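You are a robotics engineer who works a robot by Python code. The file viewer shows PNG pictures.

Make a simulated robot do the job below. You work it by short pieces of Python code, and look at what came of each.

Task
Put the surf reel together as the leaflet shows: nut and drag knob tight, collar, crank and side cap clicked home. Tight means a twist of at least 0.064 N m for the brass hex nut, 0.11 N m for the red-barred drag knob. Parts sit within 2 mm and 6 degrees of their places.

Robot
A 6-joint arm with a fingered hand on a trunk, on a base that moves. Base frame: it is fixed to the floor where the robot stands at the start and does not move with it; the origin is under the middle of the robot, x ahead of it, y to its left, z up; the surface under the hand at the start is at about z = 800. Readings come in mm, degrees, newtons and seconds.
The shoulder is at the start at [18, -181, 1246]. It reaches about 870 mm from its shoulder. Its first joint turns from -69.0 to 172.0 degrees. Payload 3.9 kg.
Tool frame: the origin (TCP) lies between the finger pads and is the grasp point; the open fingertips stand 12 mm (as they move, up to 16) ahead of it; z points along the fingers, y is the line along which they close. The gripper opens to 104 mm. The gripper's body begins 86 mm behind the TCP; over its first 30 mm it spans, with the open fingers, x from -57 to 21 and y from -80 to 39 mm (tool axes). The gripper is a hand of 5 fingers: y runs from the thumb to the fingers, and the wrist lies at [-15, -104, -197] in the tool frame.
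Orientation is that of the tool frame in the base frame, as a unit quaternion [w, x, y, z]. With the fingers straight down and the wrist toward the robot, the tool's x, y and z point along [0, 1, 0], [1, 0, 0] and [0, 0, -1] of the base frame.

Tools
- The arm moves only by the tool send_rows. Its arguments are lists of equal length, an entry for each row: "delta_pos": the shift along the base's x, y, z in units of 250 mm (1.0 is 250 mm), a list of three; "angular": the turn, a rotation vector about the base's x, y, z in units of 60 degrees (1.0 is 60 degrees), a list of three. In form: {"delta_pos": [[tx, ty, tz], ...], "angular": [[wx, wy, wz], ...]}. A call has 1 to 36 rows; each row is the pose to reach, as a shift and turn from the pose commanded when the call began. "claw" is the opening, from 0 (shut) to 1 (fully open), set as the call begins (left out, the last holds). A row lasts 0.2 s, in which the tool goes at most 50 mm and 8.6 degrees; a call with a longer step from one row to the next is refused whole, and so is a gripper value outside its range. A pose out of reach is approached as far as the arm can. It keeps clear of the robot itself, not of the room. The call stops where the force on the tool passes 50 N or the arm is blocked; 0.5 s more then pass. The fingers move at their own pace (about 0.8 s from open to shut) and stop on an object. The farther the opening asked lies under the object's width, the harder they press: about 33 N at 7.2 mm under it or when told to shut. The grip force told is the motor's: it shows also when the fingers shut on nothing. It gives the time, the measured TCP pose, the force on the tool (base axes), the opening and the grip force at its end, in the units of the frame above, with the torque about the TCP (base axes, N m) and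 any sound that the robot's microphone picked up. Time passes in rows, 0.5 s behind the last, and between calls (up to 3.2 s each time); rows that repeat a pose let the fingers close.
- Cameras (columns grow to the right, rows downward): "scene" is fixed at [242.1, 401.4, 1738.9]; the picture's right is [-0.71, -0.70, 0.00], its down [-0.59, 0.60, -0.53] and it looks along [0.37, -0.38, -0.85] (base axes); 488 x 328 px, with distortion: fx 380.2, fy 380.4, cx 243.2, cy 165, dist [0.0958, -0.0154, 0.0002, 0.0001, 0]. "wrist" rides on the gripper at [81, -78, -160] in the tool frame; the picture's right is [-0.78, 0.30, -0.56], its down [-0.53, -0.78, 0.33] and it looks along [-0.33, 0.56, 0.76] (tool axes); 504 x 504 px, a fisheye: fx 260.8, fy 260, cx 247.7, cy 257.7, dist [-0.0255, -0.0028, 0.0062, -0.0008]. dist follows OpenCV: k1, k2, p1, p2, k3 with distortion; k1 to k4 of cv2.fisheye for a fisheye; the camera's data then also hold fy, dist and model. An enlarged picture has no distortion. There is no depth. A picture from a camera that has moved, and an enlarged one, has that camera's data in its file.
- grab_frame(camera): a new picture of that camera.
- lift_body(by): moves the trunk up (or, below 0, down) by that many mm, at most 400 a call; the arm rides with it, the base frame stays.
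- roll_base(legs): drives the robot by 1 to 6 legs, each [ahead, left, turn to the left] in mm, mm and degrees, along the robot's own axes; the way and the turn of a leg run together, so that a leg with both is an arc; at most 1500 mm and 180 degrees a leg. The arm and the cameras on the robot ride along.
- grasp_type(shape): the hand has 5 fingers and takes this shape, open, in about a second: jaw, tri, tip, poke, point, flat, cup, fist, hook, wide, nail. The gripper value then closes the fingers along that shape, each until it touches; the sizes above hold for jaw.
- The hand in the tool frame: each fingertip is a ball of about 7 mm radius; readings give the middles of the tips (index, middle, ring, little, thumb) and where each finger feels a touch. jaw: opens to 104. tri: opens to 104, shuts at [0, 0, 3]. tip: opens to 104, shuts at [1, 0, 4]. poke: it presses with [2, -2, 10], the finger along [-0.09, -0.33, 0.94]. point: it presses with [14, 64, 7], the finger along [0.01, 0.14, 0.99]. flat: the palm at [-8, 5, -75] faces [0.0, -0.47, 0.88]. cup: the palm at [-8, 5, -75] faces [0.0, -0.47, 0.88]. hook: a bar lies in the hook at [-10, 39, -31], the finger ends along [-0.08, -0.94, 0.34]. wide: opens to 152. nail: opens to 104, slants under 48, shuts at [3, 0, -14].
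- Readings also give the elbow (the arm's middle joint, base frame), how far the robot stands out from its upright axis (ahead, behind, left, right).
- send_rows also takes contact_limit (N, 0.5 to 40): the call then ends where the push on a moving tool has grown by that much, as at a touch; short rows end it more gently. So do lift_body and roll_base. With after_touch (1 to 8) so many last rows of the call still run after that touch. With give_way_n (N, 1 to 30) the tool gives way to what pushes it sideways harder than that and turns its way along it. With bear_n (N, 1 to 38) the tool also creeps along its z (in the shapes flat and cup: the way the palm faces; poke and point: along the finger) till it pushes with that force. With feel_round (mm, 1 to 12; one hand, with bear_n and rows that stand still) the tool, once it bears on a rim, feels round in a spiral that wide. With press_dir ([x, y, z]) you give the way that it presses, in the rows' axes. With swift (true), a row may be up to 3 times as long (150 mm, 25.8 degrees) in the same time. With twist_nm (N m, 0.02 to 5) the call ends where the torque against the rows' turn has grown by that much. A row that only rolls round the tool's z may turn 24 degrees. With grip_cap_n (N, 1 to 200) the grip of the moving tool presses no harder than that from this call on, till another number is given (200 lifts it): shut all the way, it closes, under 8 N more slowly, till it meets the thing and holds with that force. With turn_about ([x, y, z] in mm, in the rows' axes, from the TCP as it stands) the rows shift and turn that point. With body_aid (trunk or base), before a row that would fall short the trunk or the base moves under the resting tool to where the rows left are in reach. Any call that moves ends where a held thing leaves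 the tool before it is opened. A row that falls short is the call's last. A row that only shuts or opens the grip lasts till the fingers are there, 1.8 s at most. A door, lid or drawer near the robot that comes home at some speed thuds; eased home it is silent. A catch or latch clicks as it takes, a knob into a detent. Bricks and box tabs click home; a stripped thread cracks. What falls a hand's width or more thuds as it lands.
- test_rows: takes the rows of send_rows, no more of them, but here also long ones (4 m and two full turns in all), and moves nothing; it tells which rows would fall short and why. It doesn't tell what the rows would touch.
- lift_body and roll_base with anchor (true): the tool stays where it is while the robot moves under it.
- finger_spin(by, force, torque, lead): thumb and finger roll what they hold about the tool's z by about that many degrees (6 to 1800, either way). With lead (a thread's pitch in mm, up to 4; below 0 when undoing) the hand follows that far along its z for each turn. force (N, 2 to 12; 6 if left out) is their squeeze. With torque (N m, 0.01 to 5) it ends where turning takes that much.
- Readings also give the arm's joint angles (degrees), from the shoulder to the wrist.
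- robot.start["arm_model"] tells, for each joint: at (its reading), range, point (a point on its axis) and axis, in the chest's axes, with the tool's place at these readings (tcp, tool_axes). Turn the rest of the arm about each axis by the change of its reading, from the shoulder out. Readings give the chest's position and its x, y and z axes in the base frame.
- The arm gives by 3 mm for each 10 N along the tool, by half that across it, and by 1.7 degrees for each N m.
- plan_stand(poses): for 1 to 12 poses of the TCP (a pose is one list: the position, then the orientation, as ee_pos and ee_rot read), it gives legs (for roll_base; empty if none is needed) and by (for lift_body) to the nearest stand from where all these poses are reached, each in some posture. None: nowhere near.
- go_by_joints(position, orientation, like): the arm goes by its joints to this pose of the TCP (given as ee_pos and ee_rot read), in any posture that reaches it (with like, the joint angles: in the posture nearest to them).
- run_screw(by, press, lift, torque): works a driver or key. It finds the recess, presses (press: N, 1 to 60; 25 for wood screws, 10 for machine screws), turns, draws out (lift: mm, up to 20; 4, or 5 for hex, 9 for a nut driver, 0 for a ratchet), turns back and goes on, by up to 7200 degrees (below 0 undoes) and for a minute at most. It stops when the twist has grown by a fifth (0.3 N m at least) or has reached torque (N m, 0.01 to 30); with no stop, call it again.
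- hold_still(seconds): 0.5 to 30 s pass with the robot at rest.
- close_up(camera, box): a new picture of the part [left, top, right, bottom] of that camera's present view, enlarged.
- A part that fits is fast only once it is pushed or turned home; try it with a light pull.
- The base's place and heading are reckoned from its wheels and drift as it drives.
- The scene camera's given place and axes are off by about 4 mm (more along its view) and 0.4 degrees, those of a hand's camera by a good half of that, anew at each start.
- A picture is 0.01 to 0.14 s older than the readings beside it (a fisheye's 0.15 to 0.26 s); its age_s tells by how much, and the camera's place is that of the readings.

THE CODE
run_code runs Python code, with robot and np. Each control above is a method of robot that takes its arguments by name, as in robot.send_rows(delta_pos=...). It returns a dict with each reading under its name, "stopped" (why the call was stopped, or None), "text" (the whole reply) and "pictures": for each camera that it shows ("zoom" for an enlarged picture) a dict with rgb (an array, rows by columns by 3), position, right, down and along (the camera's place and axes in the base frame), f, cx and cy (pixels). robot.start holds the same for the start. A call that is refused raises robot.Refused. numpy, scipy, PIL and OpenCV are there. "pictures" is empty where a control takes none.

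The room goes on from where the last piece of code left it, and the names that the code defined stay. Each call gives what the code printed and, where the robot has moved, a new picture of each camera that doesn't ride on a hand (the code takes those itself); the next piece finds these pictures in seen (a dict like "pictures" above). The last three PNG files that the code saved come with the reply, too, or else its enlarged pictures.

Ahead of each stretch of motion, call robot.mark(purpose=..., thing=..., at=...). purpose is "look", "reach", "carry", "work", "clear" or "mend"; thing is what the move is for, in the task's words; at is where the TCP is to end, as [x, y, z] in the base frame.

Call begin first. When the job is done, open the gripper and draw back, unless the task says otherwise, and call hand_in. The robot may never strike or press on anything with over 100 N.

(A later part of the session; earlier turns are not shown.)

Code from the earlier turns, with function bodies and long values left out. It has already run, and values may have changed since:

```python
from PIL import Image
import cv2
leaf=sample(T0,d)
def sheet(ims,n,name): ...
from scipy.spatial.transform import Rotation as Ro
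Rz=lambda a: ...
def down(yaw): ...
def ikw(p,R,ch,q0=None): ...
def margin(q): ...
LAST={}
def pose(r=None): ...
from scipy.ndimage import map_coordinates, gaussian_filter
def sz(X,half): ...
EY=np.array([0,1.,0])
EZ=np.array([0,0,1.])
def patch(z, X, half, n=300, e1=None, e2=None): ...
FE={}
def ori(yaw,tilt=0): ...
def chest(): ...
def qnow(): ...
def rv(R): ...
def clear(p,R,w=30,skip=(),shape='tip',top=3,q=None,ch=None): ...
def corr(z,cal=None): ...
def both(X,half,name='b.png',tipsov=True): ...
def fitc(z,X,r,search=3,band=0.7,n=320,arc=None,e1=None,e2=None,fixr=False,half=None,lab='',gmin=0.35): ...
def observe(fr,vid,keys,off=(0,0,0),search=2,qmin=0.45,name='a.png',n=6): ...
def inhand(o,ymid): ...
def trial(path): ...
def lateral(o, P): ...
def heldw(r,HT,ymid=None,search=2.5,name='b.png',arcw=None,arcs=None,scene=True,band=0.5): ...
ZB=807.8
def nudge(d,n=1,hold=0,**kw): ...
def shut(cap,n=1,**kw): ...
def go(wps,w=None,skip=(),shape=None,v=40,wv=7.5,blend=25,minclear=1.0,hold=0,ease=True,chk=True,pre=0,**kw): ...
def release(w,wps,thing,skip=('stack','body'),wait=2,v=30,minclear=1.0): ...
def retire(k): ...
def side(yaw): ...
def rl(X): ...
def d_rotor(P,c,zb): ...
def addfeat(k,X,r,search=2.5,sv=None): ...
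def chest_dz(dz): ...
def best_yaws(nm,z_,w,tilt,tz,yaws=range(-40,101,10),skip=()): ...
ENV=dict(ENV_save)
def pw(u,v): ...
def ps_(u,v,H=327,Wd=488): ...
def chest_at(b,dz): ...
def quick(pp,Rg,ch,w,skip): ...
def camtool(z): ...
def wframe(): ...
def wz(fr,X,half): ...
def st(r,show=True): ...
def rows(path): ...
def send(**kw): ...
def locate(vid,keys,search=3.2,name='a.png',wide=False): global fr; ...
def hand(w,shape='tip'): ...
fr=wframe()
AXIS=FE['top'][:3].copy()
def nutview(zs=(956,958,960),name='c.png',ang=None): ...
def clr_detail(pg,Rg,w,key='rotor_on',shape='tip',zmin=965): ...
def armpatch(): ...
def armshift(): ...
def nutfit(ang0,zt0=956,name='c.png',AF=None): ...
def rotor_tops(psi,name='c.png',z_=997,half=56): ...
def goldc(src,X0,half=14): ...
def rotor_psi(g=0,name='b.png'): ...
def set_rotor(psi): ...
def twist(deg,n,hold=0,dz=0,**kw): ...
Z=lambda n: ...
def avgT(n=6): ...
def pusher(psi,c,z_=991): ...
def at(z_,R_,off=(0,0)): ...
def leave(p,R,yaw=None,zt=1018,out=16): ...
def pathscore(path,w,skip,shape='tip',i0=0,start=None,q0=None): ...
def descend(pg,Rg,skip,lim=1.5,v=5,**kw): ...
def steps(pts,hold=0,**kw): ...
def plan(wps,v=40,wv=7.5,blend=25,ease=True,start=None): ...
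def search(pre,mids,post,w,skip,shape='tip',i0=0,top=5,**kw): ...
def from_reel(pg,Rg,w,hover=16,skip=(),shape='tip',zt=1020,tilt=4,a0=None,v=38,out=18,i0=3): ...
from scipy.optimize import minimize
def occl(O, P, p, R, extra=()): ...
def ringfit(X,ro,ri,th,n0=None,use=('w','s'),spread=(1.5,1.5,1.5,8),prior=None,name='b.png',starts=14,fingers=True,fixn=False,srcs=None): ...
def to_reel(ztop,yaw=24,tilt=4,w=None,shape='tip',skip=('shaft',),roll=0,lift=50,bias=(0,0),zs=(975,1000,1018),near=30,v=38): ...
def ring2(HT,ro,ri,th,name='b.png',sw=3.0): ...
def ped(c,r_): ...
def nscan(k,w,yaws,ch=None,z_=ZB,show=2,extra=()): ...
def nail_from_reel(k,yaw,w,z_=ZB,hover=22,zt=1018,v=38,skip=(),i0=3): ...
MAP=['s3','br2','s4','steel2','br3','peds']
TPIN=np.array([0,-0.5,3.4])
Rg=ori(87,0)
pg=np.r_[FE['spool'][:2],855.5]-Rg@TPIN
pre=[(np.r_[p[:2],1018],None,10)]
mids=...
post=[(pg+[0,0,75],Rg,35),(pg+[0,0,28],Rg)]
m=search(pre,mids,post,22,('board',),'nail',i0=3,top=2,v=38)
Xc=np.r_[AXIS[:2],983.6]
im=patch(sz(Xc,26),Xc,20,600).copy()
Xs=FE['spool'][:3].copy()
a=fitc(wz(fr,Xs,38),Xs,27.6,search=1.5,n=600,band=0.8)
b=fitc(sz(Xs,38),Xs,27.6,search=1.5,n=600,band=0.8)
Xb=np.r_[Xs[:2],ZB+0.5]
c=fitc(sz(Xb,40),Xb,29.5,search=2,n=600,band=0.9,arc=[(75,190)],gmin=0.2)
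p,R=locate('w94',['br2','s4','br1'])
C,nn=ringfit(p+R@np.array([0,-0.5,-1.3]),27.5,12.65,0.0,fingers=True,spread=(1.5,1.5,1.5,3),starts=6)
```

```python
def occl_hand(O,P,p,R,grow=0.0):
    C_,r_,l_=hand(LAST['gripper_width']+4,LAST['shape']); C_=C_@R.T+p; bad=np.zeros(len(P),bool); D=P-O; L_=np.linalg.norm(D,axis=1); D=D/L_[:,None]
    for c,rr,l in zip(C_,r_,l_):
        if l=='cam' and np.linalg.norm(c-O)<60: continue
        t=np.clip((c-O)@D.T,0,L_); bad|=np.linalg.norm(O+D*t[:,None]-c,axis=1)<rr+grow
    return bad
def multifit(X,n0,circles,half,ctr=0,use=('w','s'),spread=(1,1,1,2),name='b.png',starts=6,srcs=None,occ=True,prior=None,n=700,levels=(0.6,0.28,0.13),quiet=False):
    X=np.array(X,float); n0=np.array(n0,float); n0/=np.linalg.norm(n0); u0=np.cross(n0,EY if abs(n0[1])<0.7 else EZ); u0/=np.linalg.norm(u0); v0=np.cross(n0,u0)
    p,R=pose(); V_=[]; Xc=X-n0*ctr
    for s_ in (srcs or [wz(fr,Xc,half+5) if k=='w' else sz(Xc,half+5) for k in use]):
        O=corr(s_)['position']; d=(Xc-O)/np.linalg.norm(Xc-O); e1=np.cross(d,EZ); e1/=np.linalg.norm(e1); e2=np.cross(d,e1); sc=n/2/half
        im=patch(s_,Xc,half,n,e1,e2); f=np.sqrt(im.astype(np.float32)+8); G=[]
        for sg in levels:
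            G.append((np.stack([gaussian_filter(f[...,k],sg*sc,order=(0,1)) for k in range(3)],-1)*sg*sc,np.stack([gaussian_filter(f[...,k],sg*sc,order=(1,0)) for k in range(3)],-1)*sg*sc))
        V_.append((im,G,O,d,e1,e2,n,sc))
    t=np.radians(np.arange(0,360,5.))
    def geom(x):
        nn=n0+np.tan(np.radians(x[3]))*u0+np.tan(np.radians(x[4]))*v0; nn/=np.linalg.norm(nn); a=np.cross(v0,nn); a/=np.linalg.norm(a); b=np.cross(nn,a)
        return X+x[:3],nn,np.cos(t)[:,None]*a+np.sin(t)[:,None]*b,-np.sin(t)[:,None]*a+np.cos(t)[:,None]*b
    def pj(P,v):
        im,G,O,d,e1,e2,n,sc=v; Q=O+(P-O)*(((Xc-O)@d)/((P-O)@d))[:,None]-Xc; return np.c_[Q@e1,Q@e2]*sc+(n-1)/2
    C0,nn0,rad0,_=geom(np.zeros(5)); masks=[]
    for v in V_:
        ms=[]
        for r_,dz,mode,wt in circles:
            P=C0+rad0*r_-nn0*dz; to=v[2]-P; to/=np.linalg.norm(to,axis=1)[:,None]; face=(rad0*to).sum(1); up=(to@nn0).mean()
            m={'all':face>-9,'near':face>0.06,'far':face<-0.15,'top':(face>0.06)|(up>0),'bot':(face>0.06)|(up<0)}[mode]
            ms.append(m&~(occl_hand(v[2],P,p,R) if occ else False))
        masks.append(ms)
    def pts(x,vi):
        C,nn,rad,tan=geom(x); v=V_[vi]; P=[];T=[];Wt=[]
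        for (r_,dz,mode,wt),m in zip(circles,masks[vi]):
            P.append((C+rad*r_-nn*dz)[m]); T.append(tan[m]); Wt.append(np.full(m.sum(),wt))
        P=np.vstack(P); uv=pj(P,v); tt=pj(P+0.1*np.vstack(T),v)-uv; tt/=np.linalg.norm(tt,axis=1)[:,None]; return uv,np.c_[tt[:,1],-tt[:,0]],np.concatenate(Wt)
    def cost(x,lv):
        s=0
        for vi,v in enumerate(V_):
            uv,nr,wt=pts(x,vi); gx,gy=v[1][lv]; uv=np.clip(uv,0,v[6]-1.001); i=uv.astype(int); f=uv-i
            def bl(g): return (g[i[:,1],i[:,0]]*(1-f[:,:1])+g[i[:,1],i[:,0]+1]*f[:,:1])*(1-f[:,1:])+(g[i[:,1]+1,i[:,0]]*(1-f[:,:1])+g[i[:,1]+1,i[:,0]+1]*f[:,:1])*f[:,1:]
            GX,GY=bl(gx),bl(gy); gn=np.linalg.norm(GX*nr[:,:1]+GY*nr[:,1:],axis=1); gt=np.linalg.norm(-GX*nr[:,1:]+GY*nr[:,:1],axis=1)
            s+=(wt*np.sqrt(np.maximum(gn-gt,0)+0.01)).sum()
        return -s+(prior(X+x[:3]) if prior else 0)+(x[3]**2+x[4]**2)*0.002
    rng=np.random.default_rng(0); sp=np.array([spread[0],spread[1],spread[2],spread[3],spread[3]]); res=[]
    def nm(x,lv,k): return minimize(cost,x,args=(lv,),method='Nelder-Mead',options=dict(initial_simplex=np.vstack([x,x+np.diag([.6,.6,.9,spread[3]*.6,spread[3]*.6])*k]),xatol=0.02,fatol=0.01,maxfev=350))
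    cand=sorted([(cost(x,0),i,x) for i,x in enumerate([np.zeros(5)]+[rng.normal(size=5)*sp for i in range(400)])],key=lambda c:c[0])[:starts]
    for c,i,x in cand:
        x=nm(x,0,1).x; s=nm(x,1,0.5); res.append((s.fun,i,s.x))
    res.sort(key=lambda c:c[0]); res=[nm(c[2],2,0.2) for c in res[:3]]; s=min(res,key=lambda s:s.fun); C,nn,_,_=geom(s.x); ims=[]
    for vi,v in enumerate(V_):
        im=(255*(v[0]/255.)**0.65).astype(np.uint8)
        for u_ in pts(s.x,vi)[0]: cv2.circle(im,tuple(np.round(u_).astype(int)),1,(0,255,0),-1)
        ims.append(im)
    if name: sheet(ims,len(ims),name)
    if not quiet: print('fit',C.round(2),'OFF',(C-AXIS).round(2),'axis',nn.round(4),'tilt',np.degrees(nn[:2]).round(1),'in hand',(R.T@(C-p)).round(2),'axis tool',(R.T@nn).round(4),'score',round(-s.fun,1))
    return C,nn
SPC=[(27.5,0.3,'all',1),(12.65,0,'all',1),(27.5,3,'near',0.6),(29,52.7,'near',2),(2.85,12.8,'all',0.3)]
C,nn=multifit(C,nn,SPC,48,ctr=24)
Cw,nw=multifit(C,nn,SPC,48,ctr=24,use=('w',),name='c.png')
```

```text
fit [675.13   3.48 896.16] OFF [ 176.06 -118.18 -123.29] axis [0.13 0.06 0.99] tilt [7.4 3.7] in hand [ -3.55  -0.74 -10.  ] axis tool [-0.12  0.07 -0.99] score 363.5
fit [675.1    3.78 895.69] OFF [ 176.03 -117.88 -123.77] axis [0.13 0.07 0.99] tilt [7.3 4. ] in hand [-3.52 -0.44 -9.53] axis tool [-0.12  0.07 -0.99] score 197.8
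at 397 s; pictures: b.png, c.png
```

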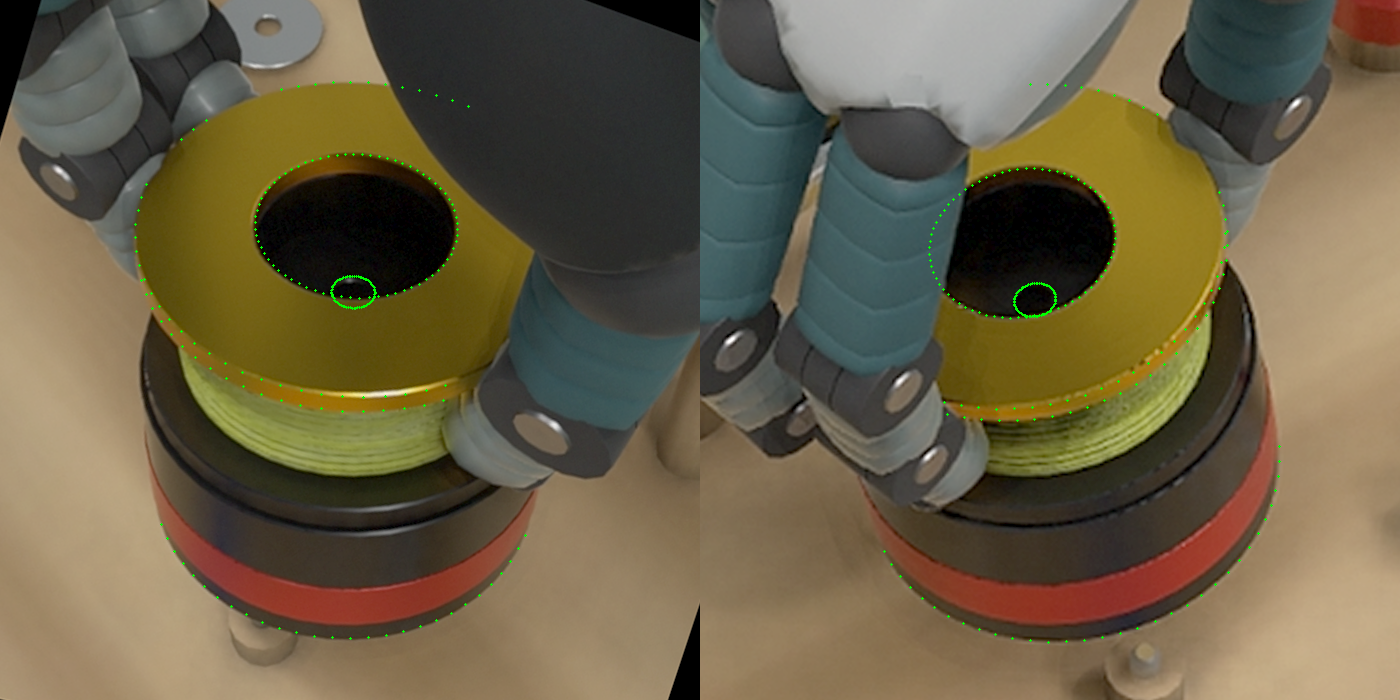

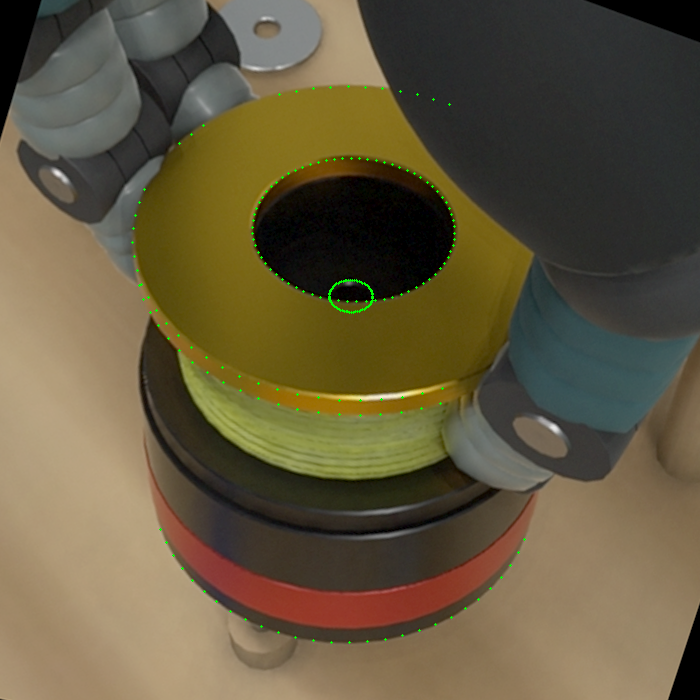

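```python
HT=np.array([-3.53,-0.6,-9.8]); AT=(R.T@nn+R.T@nw)/2; AT/=np.linalg.norm(AT)
def level(yaw,a=None):
    a=AT if a is None else a; R0=down(yaw); n_=R0@a; ax=np.cross(n_,EZ); return Ro.from_rotvec(ax/np.linalg.norm(ax)*np.arccos(n_[2])).as_matrix()@R0
p,R=pose(); Rg=level(85); ph=at(1078,Rg); u=(p-ph)[:2]/np.linalg.norm((p-ph)[:2])
pre=[(p+[0,0,50],level(87),25)]
mids=[[(np.r_[ph[:2]+Rz(da)[:2,:2]@u*d1,z1],level(yw),30),(np.r_[ph[:2]+Rz(da)[:2,:2]@u*42,ph[2]+3],Rg,16)] for da in (0,20) for d1 in (95,120) for z1 in (1035,1055) for yw in (75,85,95)]
m=search(pre,mids,[(ph,Rg)],42,(),'tri',i0=1,top=3,v=36); wps=pre+m+[(ph,Rg)]
print([(round(np.linalg.norm((p_+R_@(HT-53*AT))[:2]-AXIS[:2])),round((p_+R_@(HT-53*AT))[2])) for p_,R_ in plan(wps,v=36)])
print(robot.test_rows(**rows(plan(wps,v=36)))['text'][:200])
```

```text
1212 {'n': 12, 'dq': 12, 'tot': 140, 'err': np.float64(2.1), 'mm': np.float64(7.5), 'cl': (25.7, 'crank', 'thumb', 1)} [([589.0, 100.0, 1035.0], 85), ([538.0, 113.0, 1071.0], 85)]
1212 {'n': 12, 'dq': 12, 'tot': 140, 'err': np.float64(2.1), 'mm': np.float64(7.5), 'cl': (25.7, 'crank', 'thumb', 1)} [([589.0, 100.0, 1055.0], 85), ([538.0, 113.0, 1071.0], 85)]
1213 {'n': 12, 'dq': 12, 'tot': 141, 'err': np.float64(2.1), 'mm': np.float64(7.5), 'cl': (25.7, 'crank', 'thumb', 1)} [([613.0, 94.0, 1035.0], 85), ([538.0, 113.0, 1071.0], 85)]
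[(209, 854), (209, 878), (195, 906), (169, 928), (144, 949), (120, 970), (95, 991), (68, 1011), (42, 1025), (21, 1026), (7, 1025), (0, 1025)]
would fall short: row 11, 12 (row 11: the arm can't take that pose from this posture; short by 13.0 mm and 0.0 degrees; another posture of the arm reaches the last pose; with body_aid the robot looks
at 397 s; pictures: scene
```

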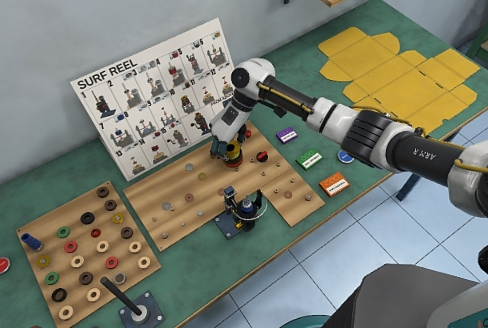

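```python
def cont(path,q=None,start=None):
    q=qnow() if q is None else q; ch=chest(); me=0; mm=99; dq=0
    for p_,R_ in path:
        q2,e=ikw(p_,R_,ch,q); dq=max(dq,np.abs(q2-q).max()); q=q2; me=max(me,e); mm=min(mm,margin(q).min())
    return q,round(me,1),round(mm,1),round(dq)
p,R=pose()
for yaw in range(-10,111,10):
    Rg=level(yaw); ph=at(1078,Rg); u=(p-ph)[:2]/np.linalg.norm((p-ph)[:2])
    w_=[(p+[0,0,50],level(87),25),(np.r_[ph[:2]+u*130,1010],Rg,30),(np.r_[ph[:2]+u*42,ph[2]+3],Rg,16),(ph,Rg)]
    path=plan(w_,v=15,wv=4); q,me,mm,dq=cont(path)
    q2,me2,mm2,dq2=cont(plan([(at(1040,Rg),Rg),(at(1010,level(27)),level(27))],v=8,wv=3,start=(ph,Rg)),q)
    print(yaw,q.round(),me,mm,dq,'| down',me2,mm2,dq2)
```

```text
-10 [ 10. -18. 129. -46. -98.  11.] 0.0 5.5 7 | down 0.2 5.6 3
0 [  8. -14. 133. -37. -99.   4.] 0.0 8.5 7 | down 0.2 8.6 4
10 [   7.  -10.  136.  -26. -101.   -1.] 0.0 7.7 7 | down 0.2 8.2 4
20 [   5.   -3.  140.  -14. -103.   -2.] 0.0 4.5 7 | down 0.2 5.0 2
30 [   2.    7.  142.    1. -103.   -1.] 0.1 1.8 8 | down 0.2 2.3 2
40 [ -2.  21. 144.  17. -98.   5.] 0.7 0.0 8 | down 0.2 0.5 4
50 [ -7.  38. 144.  32. -86.  10.] 3.5 0.0 9 | down 0.2 0.2 4
60 [-29.  87. 142.  34. -42.  38.] 6.7 2.2 10 | down 0.2 3.4 11
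70 [-20.  77. 141.  52. -48.  12.] 18.0 3.3 8 | down 0.2 3.7 9
80 [-18.  82. 138.  67. -43.  -4.] 9.6 6.1 8 | down 1.4 5.1 7
90 [-19.  91. 135.  84. -35. -21.] 0.2 9.0 6 | down 0.2 6.4 12
100 [ -4.  71. 131.  91. -61. -38.] 0.1 13.3 5 | down 0.2 5.6 4
110 [  3.  63. 126.  95. -75. -49.] 0.1 17.6 5 | down 0.2 5.7 4
at 397 s; pictures: none, as the robot has not moved
```

```python
p,R=pose(); Rg=level(10); ph=at(1079,Rg); u=(p-ph)[:2]/np.linalg.norm((p-ph)[:2])
pre=[(p+[0,0,55],level(75),25)]
mids=[[(np.r_[ph[:2]+Rz(da)[:2,:2]@u*d1,z1],level(yw),30),(np.r_[ph[:2]+Rz(da)[:2,:2]@u*48,ph[2]+3],Rg,16)] for da in (0,20) for d1 in (110,135) for z1 in (1010,1030,1050) for yw in (5,15,30)]
m=search(pre,mids,[(ph,Rg)],42,(),'tri',i0=1,top=3,v=36); wps=pre+m+[(ph,Rg)]
bp=[p_+R_@(HT-53*AT) for p_,R_ in plan(wps,v=36)]
print([(round(np.linalg.norm(b[:2]-AXIS[:2])),round(b[2])) for b in bp])
th_=np.radians(np.arange(0,360,15)); ring=np.c_[np.cos(th_),np.sin(th_),0*th_]*29
cl=min((round(float(f(b+ring*k_).min()),1),k) for b in bp[1:] for k,f in ENV.items() for k_ in (1,0.5,0.1) if k!='board'); print('spool bottom clearance',cl)
assert cl[0]>3
r=go(wps,hold=6,shape='tri',v=36)
p,R=locate('w95',['s3','br2','s4','steel2','br3','peds'])
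C,nn=multifit(p+R@HT,R@AT,SPC,48,ctr=24)
```

```text
308 {'n': 15, 'dq': 14, 'tot': 220, 'err': np.float64(0.1), 'mm': np.float64(7.6), 'cl': (27.3, 'crank', 'thumb', 1)} [([630.0, 89.0, 1010.0], 30), ([546.0, 112.0, 1072.0], 10)]
312 {'n': 15, 'dq': 15, 'tot': 222, 'err': np.float64(0.1), 'mm': np.float64(7.6), 'cl': (27.3, 'crank', 'thumb', 1)} [([606.0, 96.0, 1010.0], 30), ([546.0, 112.0, 1072.0], 10)]
312 {'n': 15, 'dq': 15, 'tot': 222, 'err': np.float64(0.1), 'mm': np.float64(7.6), 'cl': (27.3, 'crank', 'thumb', 1)} [([630.0, 89.0, 1030.0], 30), ([546.0, 112.0, 1072.0], 10)]
[(209, 853), (210, 873), (208, 897), (196, 911), (183, 922), (170, 934), (158, 945), (146, 957), (130, 971), (102, 991), (73, 1012), (46, 1027), (22, 1027), (7, 1026), (0, 1026)]
spool bottom clearance (6.5, 'shaft')
rows 21 clear [(25.9, 'crank', 'thumb', 0), (37.8, 'shaft', 'thumb', 12), (63.5, 'rotor_on', 'thumb', 11), (68.5, 'ped2', 'thumb', 0)] jmargin 7.6 ikerr 0.1 dq 14
t 402.2 p [ 499.8  122.6 1069.6] z [0.094, -0.105, -0.99] yaw 10.4 F [0.4, 0.7, -1.5] T [-0.02, -0.02, -0.01] w 38.2 gf 8.1  
   > mean force: [-0.18, 0.03, -0.66]
   > touch: [[6.8, 22.1, -1.9], [-8.2, 21.8, -0.2], -, -, [-1.5, -26.3, -5.4]]
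   > joints allow a turn about the tool's z of: [0.0, -110.0]
   > stops so far: 1
   err [-0.17 -1.56  0.69] [ 0.13 -0.09  0.18]
s3(-0.5,1.2 r2.88 q1.0) br2(-0.9,1.7 r12.30 q0.9) s4(-1.2,1.8 r2.45 q0.8) steel2(-0.6,1.1 r11.94 q0.7) br3(-0.7,1.3 r12.00 q0.9) peds(-0.6,1.2 r5.63 q0.9)
read [ 499.8  122.6 1069.6] cam [ 499.26  123.4  1069.64] cmd [ 498.6   122.52 1067.57] TRUE [ 499.85  122.35 1069.89] +- [0.37 0.43 0.25] rot mrad [-1.34 -0.14  1.12] maxres 0.07
fit [ 499.08  119.89 1080.03] OFF [ 0.01 -1.76 60.58] axis [ 0.   -0.01  1.  ] tilt [ 0.1 -0.8] in hand [-3.48 -0.46 -9.85] axis tool [-0.13  0.07 -0.99] score 272.2
at 402 s; pictures: scene, a.png, b.png
```

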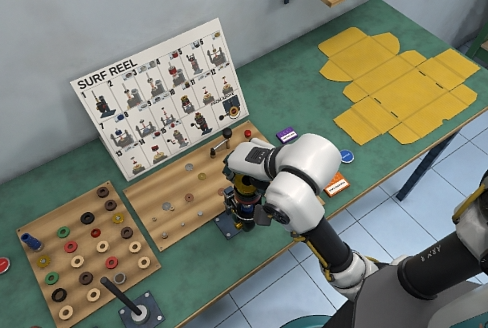

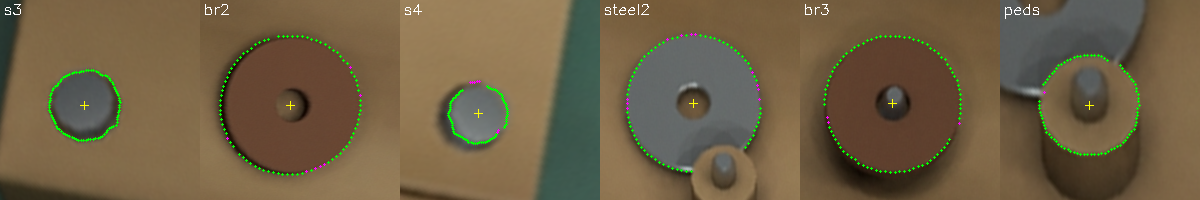

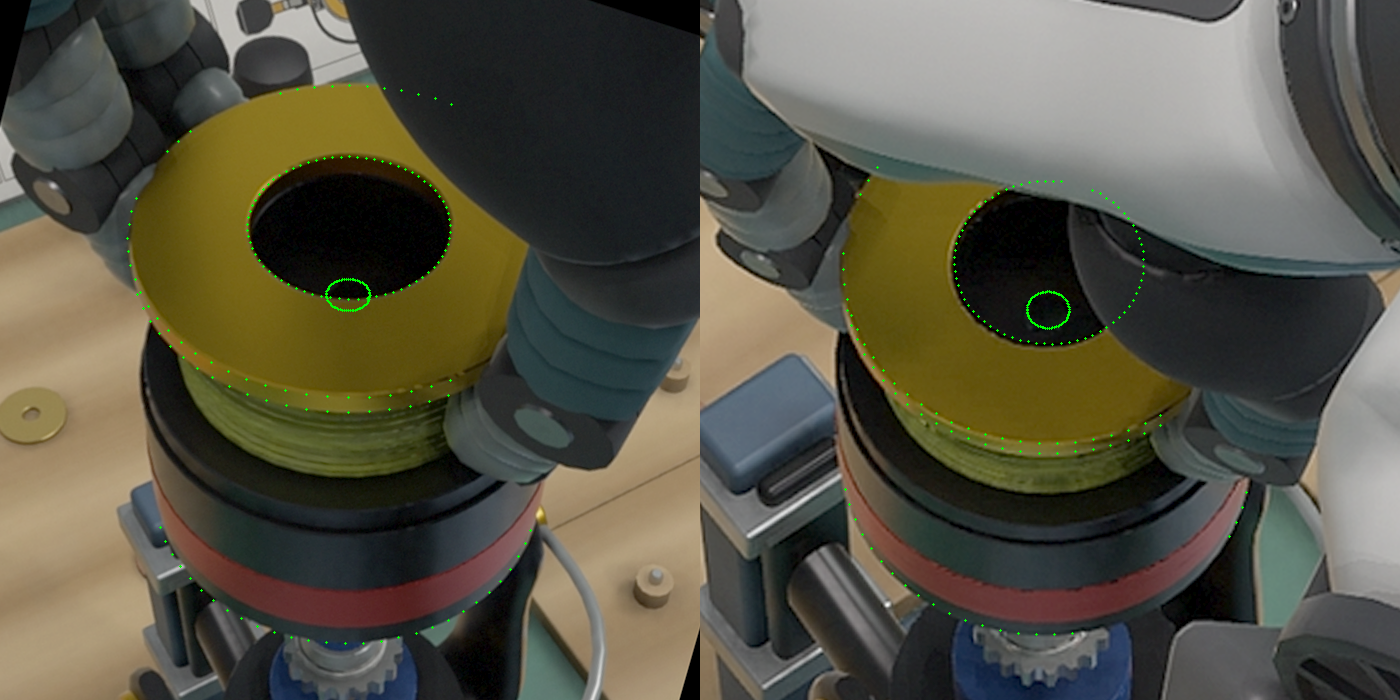

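```python
HT=R.T@(C-p); AT=0.5*(AT+R.T@nn); AT/=np.linalg.norm(AT); Rg=level(10.3)
r=go([(at(1074,Rg,(0,-0.3)),Rg,3),(at(1051,Rg,(0,-0.3)),Rg)],v=6,ease=False,hold=5,shape='tri',contact_limit=2)
MAP=['s3','br2','s4','steel2','br3','peds']
p,R=locate('w96',MAP)
Cw,nw=multifit(p+R@HT,R@AT,SPC,48,ctr=24,use=('w',),prior=lambda C:((R.T@(C-p))[2]-HT[2])**2*5,name='c.png')
Cs,ns=multifit(Cw,nw,SPC,48,ctr=24,use=('s',),prior=lambda C:(C[2]-Cw[2])**2*50,spread=(.7,.7,.1,.5))
print('bore entry',(Cw-26*nw-AXIS),(Cs-26*ns-AXIS))
```

```text
rows 10 clear [(19.1, 'shaft', 'thumb', 4), (41.0, 'rotor_on', 'thumb', 4), (45.5, 'gear_on', 'thumb', 4), (65.9, 'bluecap_on', 'thumb', 4)] jmargin 7.8 ikerr 0.1 dq 2
Traceback (most recent call last):
  File "code237", line 2, in <module>
    r=go([(at(1074,Rg,(0,-0.3)),Rg,3),(at(1051,Rg,(0,-0.3)),Rg)],v=6,ease=False,hold=5,shape='tri',contact_limit=2)
  File "code65", line 8, in go
    assert 'every row is in reach' in t,t
           ^^^^^^^^^^^^^^^^^^^^^^^^^^^^
AssertionError: would fall short: row 2, 3, 4, 5, 6, 7, 8, 9, 10 (row 2: the arm would meet the robot's body; short by 6.0 mm and 0.0 degrees; another posture of the arm reaches the last pose; with body_aid the robot looks for a place from which the rows are in reach)
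fingertips at the last pose, as now bent (base frame): [[522.0, 137.0, 1037.0], [526.0, 119.0, 1040.0], [493.0, 106.0, 1108.0], [495.0, 95.0, 1115.0], [473.0, 119.0, 1036.0]]
at 402 s; pictures: scene
```

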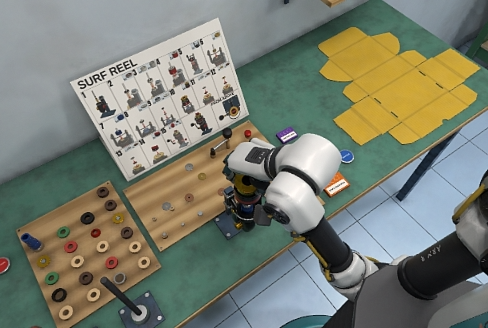

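```python
for y1,y2 in ((14,18),(17,22),(20,25),(22,28)):
    w_=[(at(1075,level(0.5*(10+y1))),level(0.5*(10+y1)),3),(at(1051,level(y1)),level(y1),3),(at(1030,level(y2)),level(y2),3),(at(1005,level(y2)),level(y2))]
    path=plan(w_,v=6,wv=3,ease=False); print(y1,y2,cont(path)[1:],robot.test_rows(**rows(path))['text'][:110])
    print(clr_detail(at(1009,level(y2)),level(y2),42,shape='tri'),clr_detail(at(1009,level(y2)),level(y2),62,shape='tri'))
```

```text
14 18 (np.float64(0.2), np.float64(7.7), 2) would fall short: row 2, 3, 4, 5, 6, 7, 8, 9, 10, 11, 12, 13 (row 2: the arm would meet the robot's body; shor
[(6.2, 'thumb'), (12.5, 'fing0'), (30.4, 'fing1'), (36.9, 'prox0')] [(-2.7, 'thumb'), (18.5, 'fing0'), (34.1, 'fing1'), (39.7, 'prox0')]
17 22 (np.float64(0.2), np.float64(7.2), 4) would fall short: row 2, 3, 4, 5, 6, 7, 8, 9, 10, 11, 12, 13 (row 2: the arm would meet the robot's body; shor
[(6.1, 'thumb'), (10.6, 'fing0'), (28.7, 'fing1'), (35.5, 'prox0')] [(-2.7, 'thumb'), (16.2, 'fing0'), (32.0, 'fing1'), (38.3, 'prox0')]
20 25 (np.float64(0.2), np.float64(6.6), 4) would fall short: row 2, 3, 4, 5, 6, 7, 8, 9, 10, 11, 12, 13, 14 (row 2: the arm would meet the robot's body; 
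[(5.8, 'thumb'), (9.1, 'fing0'), (27.4, 'fing1'), (34.5, 'prox0')] [(-3.0, 'thumb'), (14.6, 'fing0'), (30.5, 'fing1'), (37.3, 'prox0')]
22 28 (np.float64(0.2), np.float64(6.3), 4) would fall short: row 2, 3, 4, 5, 6, 7, 8, 9, 10, 11, 12, 13, 14 (row 2: the arm would meet the robot's body; 
[(5.6, 'thumb'), (7.6, 'fing0'), (26.0, 'fing1'), (33.6, 'prox0')] [(-3.1, 'thumb'), (12.9, 'fing0'), (28.9, 'fing1'), (36.3, 'prox0')]
at 402 s; pictures: scene
```

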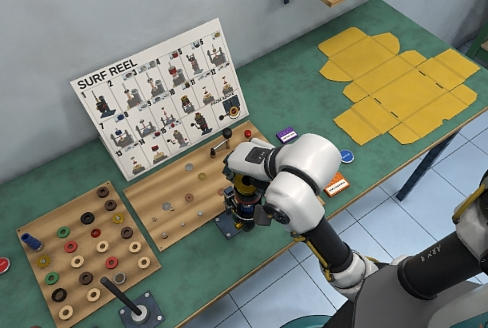

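```python
for y1 in (12,15,18,22,26,30):
    w_=[(at(1080,level(y1)),level(y1),1),(at(1051,level(y1)),level(y1),3),(at(1005,level(y1)),level(y1))]
    path=plan(w_,v=6,wv=3,ease=False); print(y1,len(path),cont(path),robot.test_rows(**rows(path))['text'][:150].replace('\n',' '))
print(LAST['joint angles'],LAST['elbow'])
```

```text
12 14 (array([ -4.32,  -6.95, 130.27, -21.55, -85.82,   4.98]), np.float64(0.1), np.float64(7.5), 2) would fall short: row 2, 3, 4, 5, 6, 7, 8, 9, 10, 11, 12, 13, 14 (row 2: the arm would meet the robot's body; short by 3.0 mm and 0.0 degrees; the las
15 15 (array([ -4.87,  -5.19, 131.16, -18.32, -85.99,   3.52]), np.float64(0.1), np.float64(6.5), 4) would fall short: row 3, 4, 5, 6, 7, 8, 9, 10, 11, 12, 13, 14, 15 (row 3: the arm would meet the robot's body; short by 6.0 mm and 0.0 degrees; anothe
18 16 (array([ -5.43,  -3.28, 131.99, -15.  , -86.13,   2.26]), np.float64(0.2), np.float64(5.5), 4) would fall short: row 4, 5, 6, 7, 8, 9, 10, 11, 12, 13, 14, 15, 16 (row 4: the arm would meet the robot's body; short by 7.0 mm and 2.0 degrees; anoth
22 17 (array([ -6.2 ,  -0.47, 133.01, -10.43, -86.21,   0.88]), np.float64(0.1), np.float64(4.2), 4) would fall short: row 8, 9, 10, 11, 12, 13, 14, 15, 16, 17 (row 8: the arm would meet the robot's body; short by 6.0 mm and 0.0 degrees; another postu
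26 18 (array([ -7.  ,   2.62, 133.92,  -5.72, -86.09,  -0.18]), np.float64(0.2), np.float64(3.3), 5) every row is in reach fingertips at the last pose, as now bent (base frame): [[517.0, 143.0, 991.0], [526.0, 127.0, 994.0], [498.0, 105.0, 1062.0], [5
30 20 (array([ -7.83,   5.99, 134.7 ,  -0.91, -85.68,  -0.95]), np.float64(0.1), np.float64(2.1), 5) every row is in reach fingertips at the last pose, as now bent (base frame): [[516.0, 144.0, 991.0], [526.0, 129.0, 994.0], [499.0, 105.0, 1062.0], [5
[7.1, -9.2, 0.0, 137.0, -25.9, -102.3, -1.1] [179.1, 101.7, 1030.1]
at 402 s; pictures: scene
```

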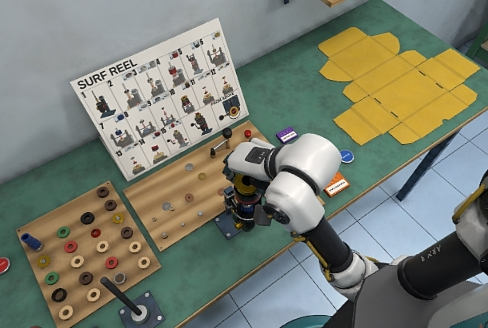

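```python
Rg=level(27)
r=go([(at(1078.5,level(24),(0,-0.3)),level(24),2),(at(1073,Rg,(0,-0.3)),Rg,3),(at(1051,Rg,(0,-0.3)),Rg)],v=6,wv=3.5,ease=False,hold=6,shape='tri',contact_limit=2.5)
MAP=['s3','br2','s4','steel2','br3','peds']
p,R=locate('w96',MAP)
Cw,nw=multifit(p+R@HT,R@AT,SPC,48,ctr=24,use=('w',),prior=lambda C:((R.T@(C-p))[2]-HT[2])**2*5,name='c.png')
Cs,ns=multifit(Cw,nw,SPC,48,ctr=24,use=('s',),prior=lambda C:(C[2]-Cw[2])**2*50,spread=(.7,.7,.1,.5))
print('bore entry',(Cw-26*nw-AXIS),(Cs-26*ns-AXIS))
```

```text
rows 15 clear [(19.2, 'shaft', 'thumb', 8), (38.5, 'rotor_on', 'fing0', 8), (45.5, 'gear_on', 'thumb', 8), (65.9, 'bluecap_on', 'thumb', 8)] jmargin 3.3 ikerr 0.2 dq 6
Traceback (most recent call last):
  File "code240", line 2, in <module>
    r=go([(at(1078.5,level(24),(0,-0.3)),level(24),2),(at(1073,Rg,(0,-0.3)),Rg,3),(at(1051,Rg,(0,-0.3)),Rg)],v=6,wv=3.5,ease=False,hold=6,shape='tri',contact_limit=2.5)
  File "code65", line 8, in go
    assert 'every row is in reach' in t,t
           ^^^^^^^^^^^^^^^^^^^^^^^^^^^^
AssertionError: would fall short: row 3, 4 (row 3: the arm would meet the robot's body; short by 1.0 mm and 5.0 degrees; another posture of the arm reaches the last pose; with body_aid the robot looks for a place from which the rows are in reach)
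fingertips at the last pose, as now bent (base frame): [[517.0, 143.0, 1037.0], [526.0, 127.0, 1040.0], [498.0, 105.0, 1108.0], [502.0, 95.0, 1115.0], [475.0, 111.0, 1036.0]]
at 402 s; pictures: scene
```

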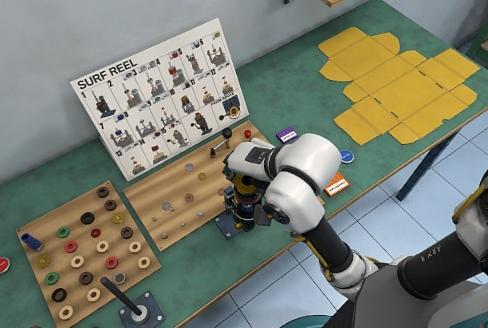

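```python
r=go([(at(1080.3,Rg,(0,-0.3)),Rg,1),(at(1051,Rg,(0,-0.3)),Rg)],v=6,wv=3,ease=False,hold=6,shape='tri',contact_limit=2.5)
MAP=['s3','br2','s4','steel2','br3','peds']
p,R=locate('w96',MAP)
Cw,nw=multifit(p+R@HT,R@AT,SPC,48,ctr=24,use=('w',),prior=lambda C:((R.T@(C-p))[2]-HT[2])**2*5,name='c.png')
Cs,ns=multifit(Cw,nw,SPC,48,ctr=24,use=('s',),prior=lambda C:(C[2]-Cw[2])**2*50,spread=(.7,.7,.1,.5))
print('bore entry',(Cw-26*nw-AXIS),(Cs-26*ns-AXIS))
```

```text
rows 17 clear [(19.2, 'shaft', 'thumb', 10), (38.5, 'rotor_on', 'fing0', 10), (45.5, 'gear_on', 'thumb', 10), (65.9, 'bluecap_on', 'thumb', 10)] jmargin 2.8 ikerr 0.2 dq 6
t 405.9 p [ 499.1  123.5 1041.5] z [0.118, -0.082, -0.99] yaw 27.0 F [0.6, -0.3, 0.2] T [-0.01, 0.01, 0.01] w 37.7 gf 8.2  
   > mean force: [0.04, -0.17, -0.82]
   > touch: [[6.7, 21.4, -3.2], [-8.1, 22.2, 0.2], -, -, [-1.5, -25.7, -4.7]]
   > joints allow a turn about the tool's z of: [0.0, -100.0]
   > stops so far: 1
   err [-0.03 -0.35  0.66] [-0.02  0.23 -0.28]
s3(1.0,1.2 r2.90 q1.0) br2(1.2,0.6 r12.38 q0.8) s4(1.3,0.5 r2.44 q0.8) steel2(1.4,1.2 r11.97 q0.7) br3(1.3,1.1 r12.04 q1.0) peds(1.3,1.2 r5.65 q1.0)
read [ 499.1  123.5 1041.5] cam [ 499.65  124.56 1041.48] cmd [ 497.88  124.02 1038.52] TRUE [ 498.99  123.65 1040.93] +- [0.34 0.38 0.24] rot mrad [ 0.04  0.65 -0.99] maxres 0.06
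fit [ 499.19  120.95 1050.93] OFF [ 0.12 -0.7  31.47] axis [0.01 0.   1.  ] tilt [0.3 0.1] in hand [-3.75 -0.34 -9.65] axis tool [-0.13  0.08 -0.99] score 193.4
fit [ 499.36  121.15 1050.91] OFF [ 0.29 -0.5  31.46] axis [0. 0. 1.] tilt [0.3 0.1] in hand [-3.65 -0.1  -9.63] axis tool [-0.13  0.08 -0.99] score 160.7
bore entry [-0.03 -0.74  5.47] [ 0.16 -0.55  5.46]
at 406 s; pictures: scene, a.png, c.png, b.png
```

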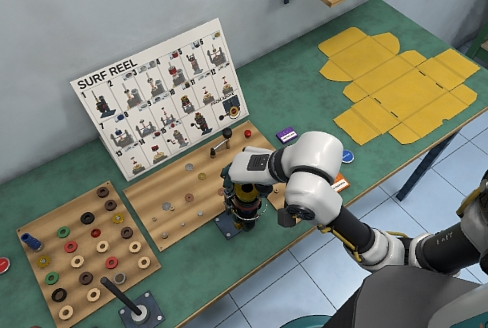

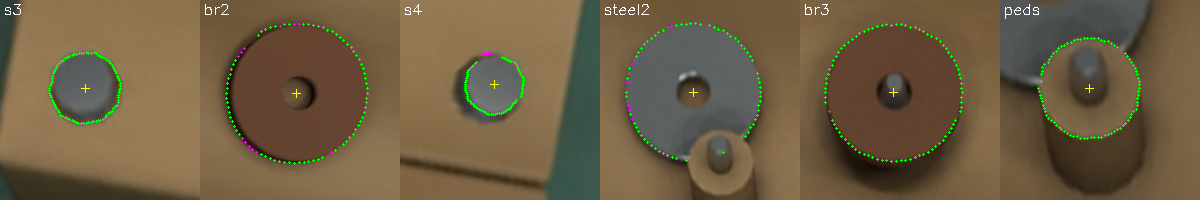

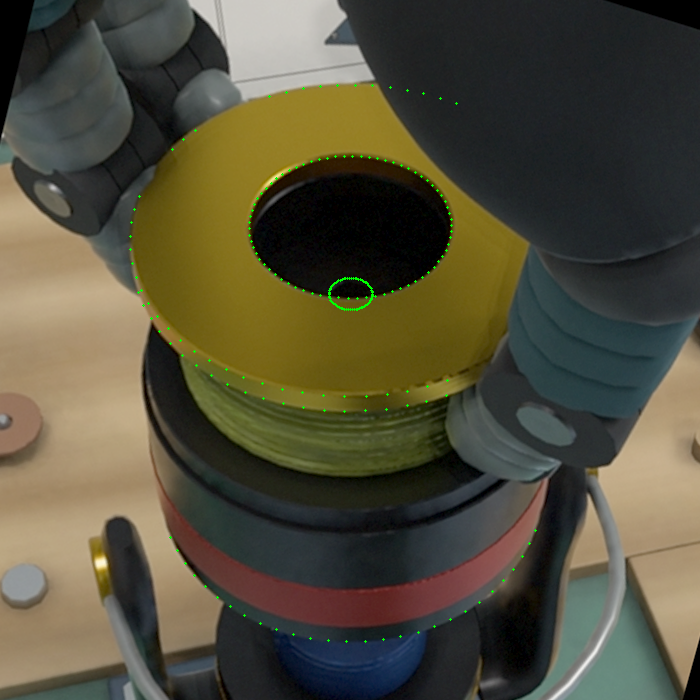

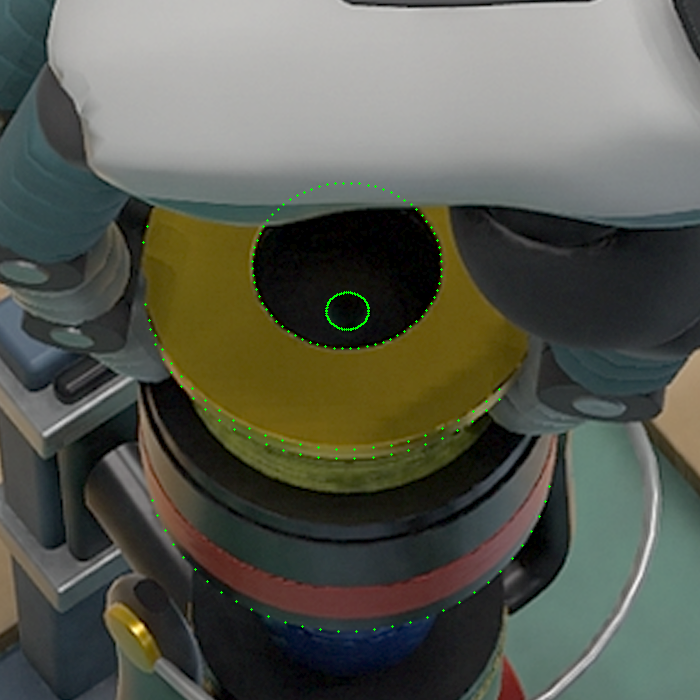

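```python
d=np.array([0,0.5,0])
r=steps([d+[0,0,-z_] for z_ in (1,2.5,4.5,6.5,9,12,16,20,24,28)],hold=2,contact_limit=2.5)
p,R=locate('w97',MAP)
Cw,nw=multifit(p+R@HT,R@AT,SPC,48,ctr=24,prior=lambda C:((R.T@(C-p))[2]-HT[2])**2*1)
```

```text
t 408.9 p [ 499.2  124.7 1012.6] z [0.118, -0.082, -0.99] yaw 27.0 F [0.1, -1.3, -1.4] T [0.01, -0.01, 0.0] w 37.5 gf 8.3  
   > mean force: [-0.64, -1.31, -0.36]
   > touch: [[7.1, 21.2, -2.4], [-7.6, 21.1, -0.3], -, -, [-1.4, -27.4, -4.4]]
   > joints allow a turn about the tool's z of: [0.0, -100.0]
   > stops so far: 1
s3(0.4,1.1 r2.91 q1.0) br2(0.0,-0.0 r12.08 q0.8) s4(-0.5,0.8 r2.93 q0.9) steel2(0.8,0.9 r12.04 q0.6) br3(0.4,0.8 r12.03 q0.9) peds(0.6,0.9 r5.66 q0.9)
read [ 499.2  124.7 1012.6] cam [ 498.74  125.81 1013.4 ] cmd [ 497.88  124.52 1010.52] TRUE [ 499.13  125.35 1012.51] +- [0.31 0.39 0.24] rot mrad [-1.49  0.04 -0.04] maxres 0.41
fit [ 499.32  122.07 1022.41] OFF [0.25 0.42 2.96] axis [0.01 0.   1.  ] tilt [0.4 0.1] in hand [-4.26 -0.62 -9.51] axis tool [-0.13  0.08 -0.99] score 345.2
at 409 s; pictures: scene, a.png, b.png
```

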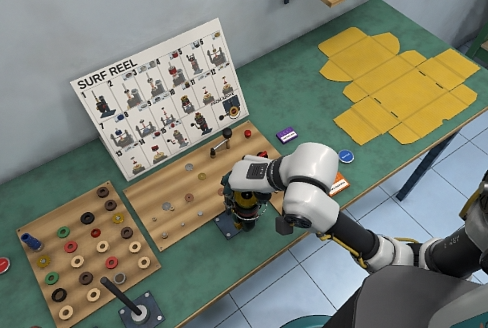

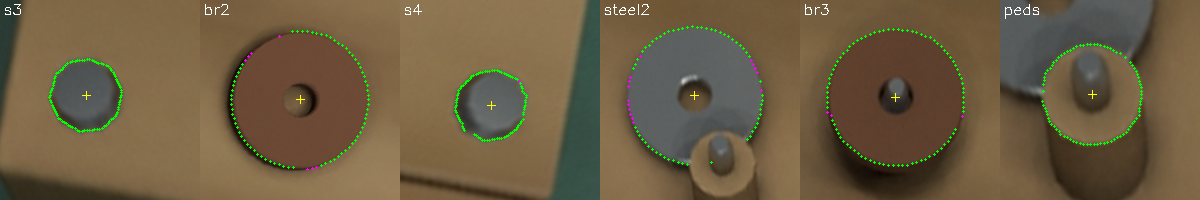

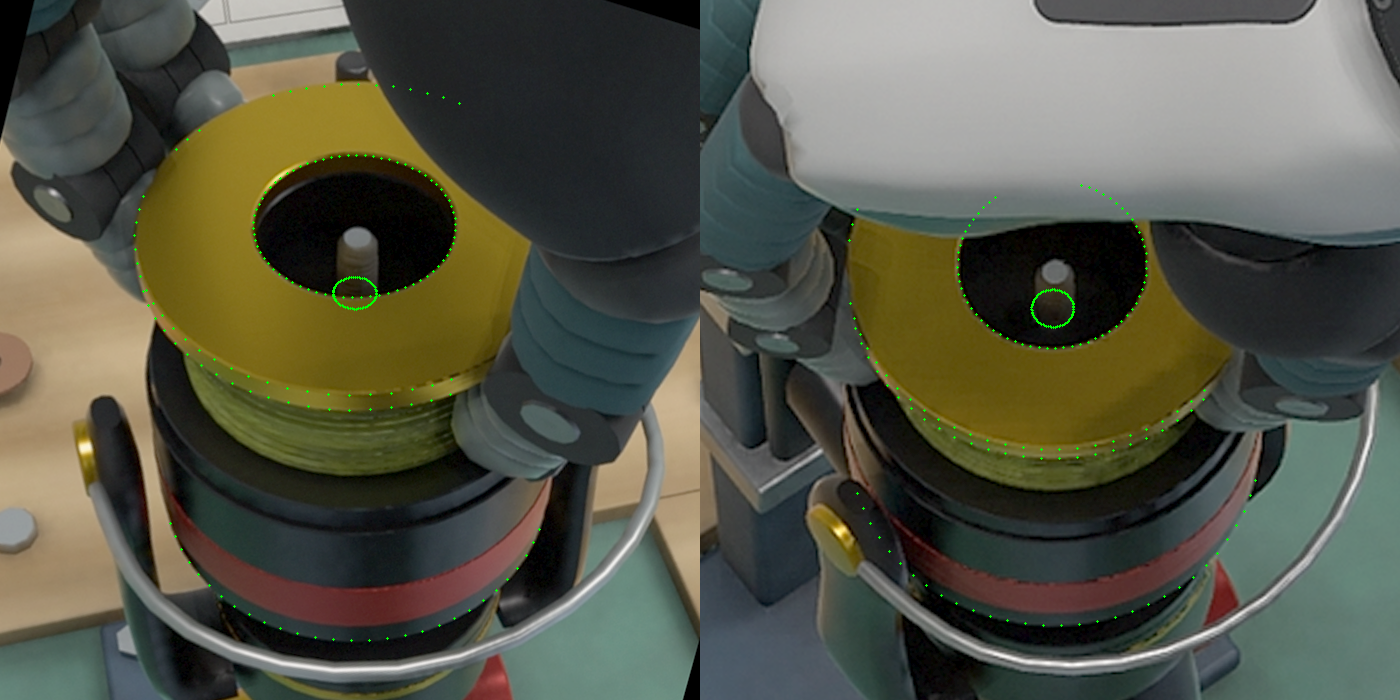

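```python
d=np.array([-0.2,-0.6,0])
r=steps([d+[0,0,-z_] for z_ in (2,5,8,10,12,14,16,18)],hold=1,contact_limit=3)
p,R=locate('w98',MAP)
Cw,nw=multifit(p+R@HT,R@AT,SPC,48,ctr=24,prior=lambda C:((R.T@(C-p))[2]-HT[2])**2*0.2)
print(clr_detail(p,R,42,shape='tri'),clr_detail(p,R,60,shape='tri'))
```

```text
t 410.7 p [ 499.4  124.7 1001.5] z [0.12, -0.083, -0.989] yaw 26.9 F [-0.4, -0.5, 0.9] T [-0.02, 0.02, 0.01] w 37.3 gf 7.7 STOP: stopped in row 7: the force on the tool changed by as much as was asked; the commanded pose now lies on the row's line, as far along as the tool got
   > touch: [[6.6, 20.5, -1.2], [-7.7, 20.9, 0.1], -, -, [-0.1, -27.0, -2.3]]
   > joints allow a turn about the tool's z of: [0.0, -100.0]
   > stops so far: 1
   > stopped in row 7: the force on the tool changed by as much as was asked; the commanded pose now lies on the row's line, as far along as the tool got
s3(0.2,-0.0 r2.93 q1.0) br2(-0.7,-1.0 r12.09 q0.8) s4(-1.3,-0.4 r2.93 q1.0) steel2(0.5,-0.4 r12.07 q0.6) br3(0.0,-0.5 r12.04 q0.9) peds(0.3,-0.4 r5.66 q0.9)
read [ 499.4  124.7 1001.5] cam [ 497.99  124.58 1001.86] cmd [ 499.4  124.7 1001.5] TRUE [ 498.98  125.13 1000.93] +- [0.3  0.38 0.23] rot mrad [-1.51  0.36  1.25] maxres 0.43
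fit [ 499.11  121.95 1011.08] OFF [ 0.04  0.3  -8.37] axis [-0. -0.  1.] tilt [-0.2 -0.1] in hand [-4.19 -0.6  -9.76] axis tool [-0.13  0.07 -0.99] score 308.8
[(6.9, 'thumb'), (8.2, 'fing0'), (26.3, 'fing1'), (35.5, 'prox0')] [(-0.5, 'thumb'), (13.4, 'fing0'), (29.2, 'fing1'), (38.0, 'prox0')]
at 411 s; pictures: scene, a.png, b.png
```

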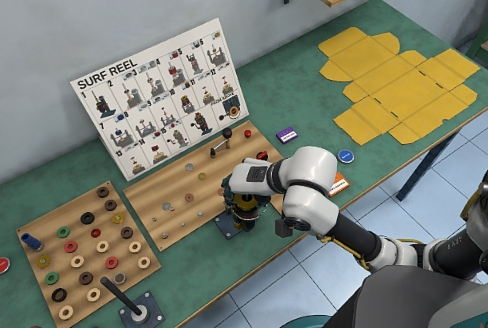

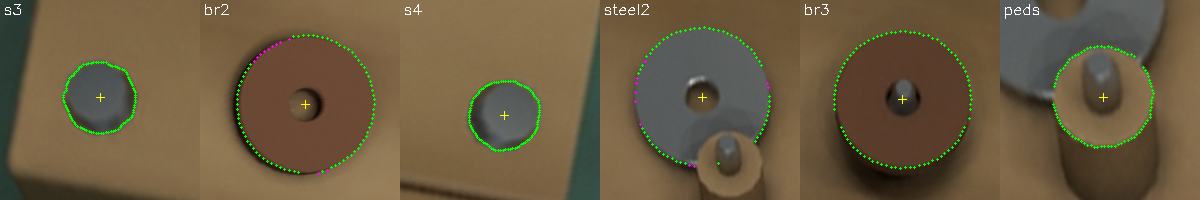

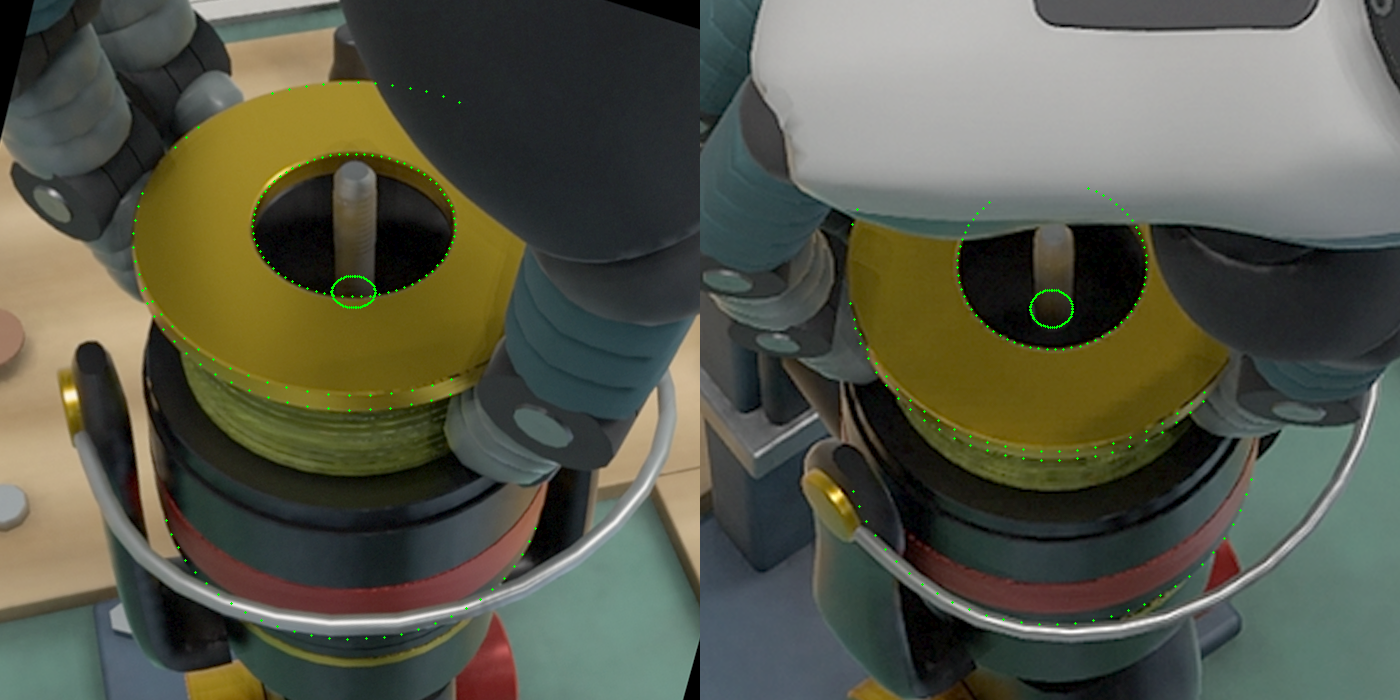

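```python
L_=leaf.astype(np.uint8); k=2400/1800
def lc(x0,y0,x1,y1,s): return cv2.resize(L_[int(y0*k):int(y1*k),int(x0*k):int(x1*k)],None,fx=s,fy=s,interpolation=cv2.INTER_CUBIC)
a=lc(370,940,550,1150,3.5); b=lc(1040,830,1220,1040,3.5); h_=min(a.shape[0],b.shape[0])
Image.fromarray(np.hstack([a[:h_],b[:h_]])).save('c.png')
```

```text
at 411 s; pictures: c.png
```

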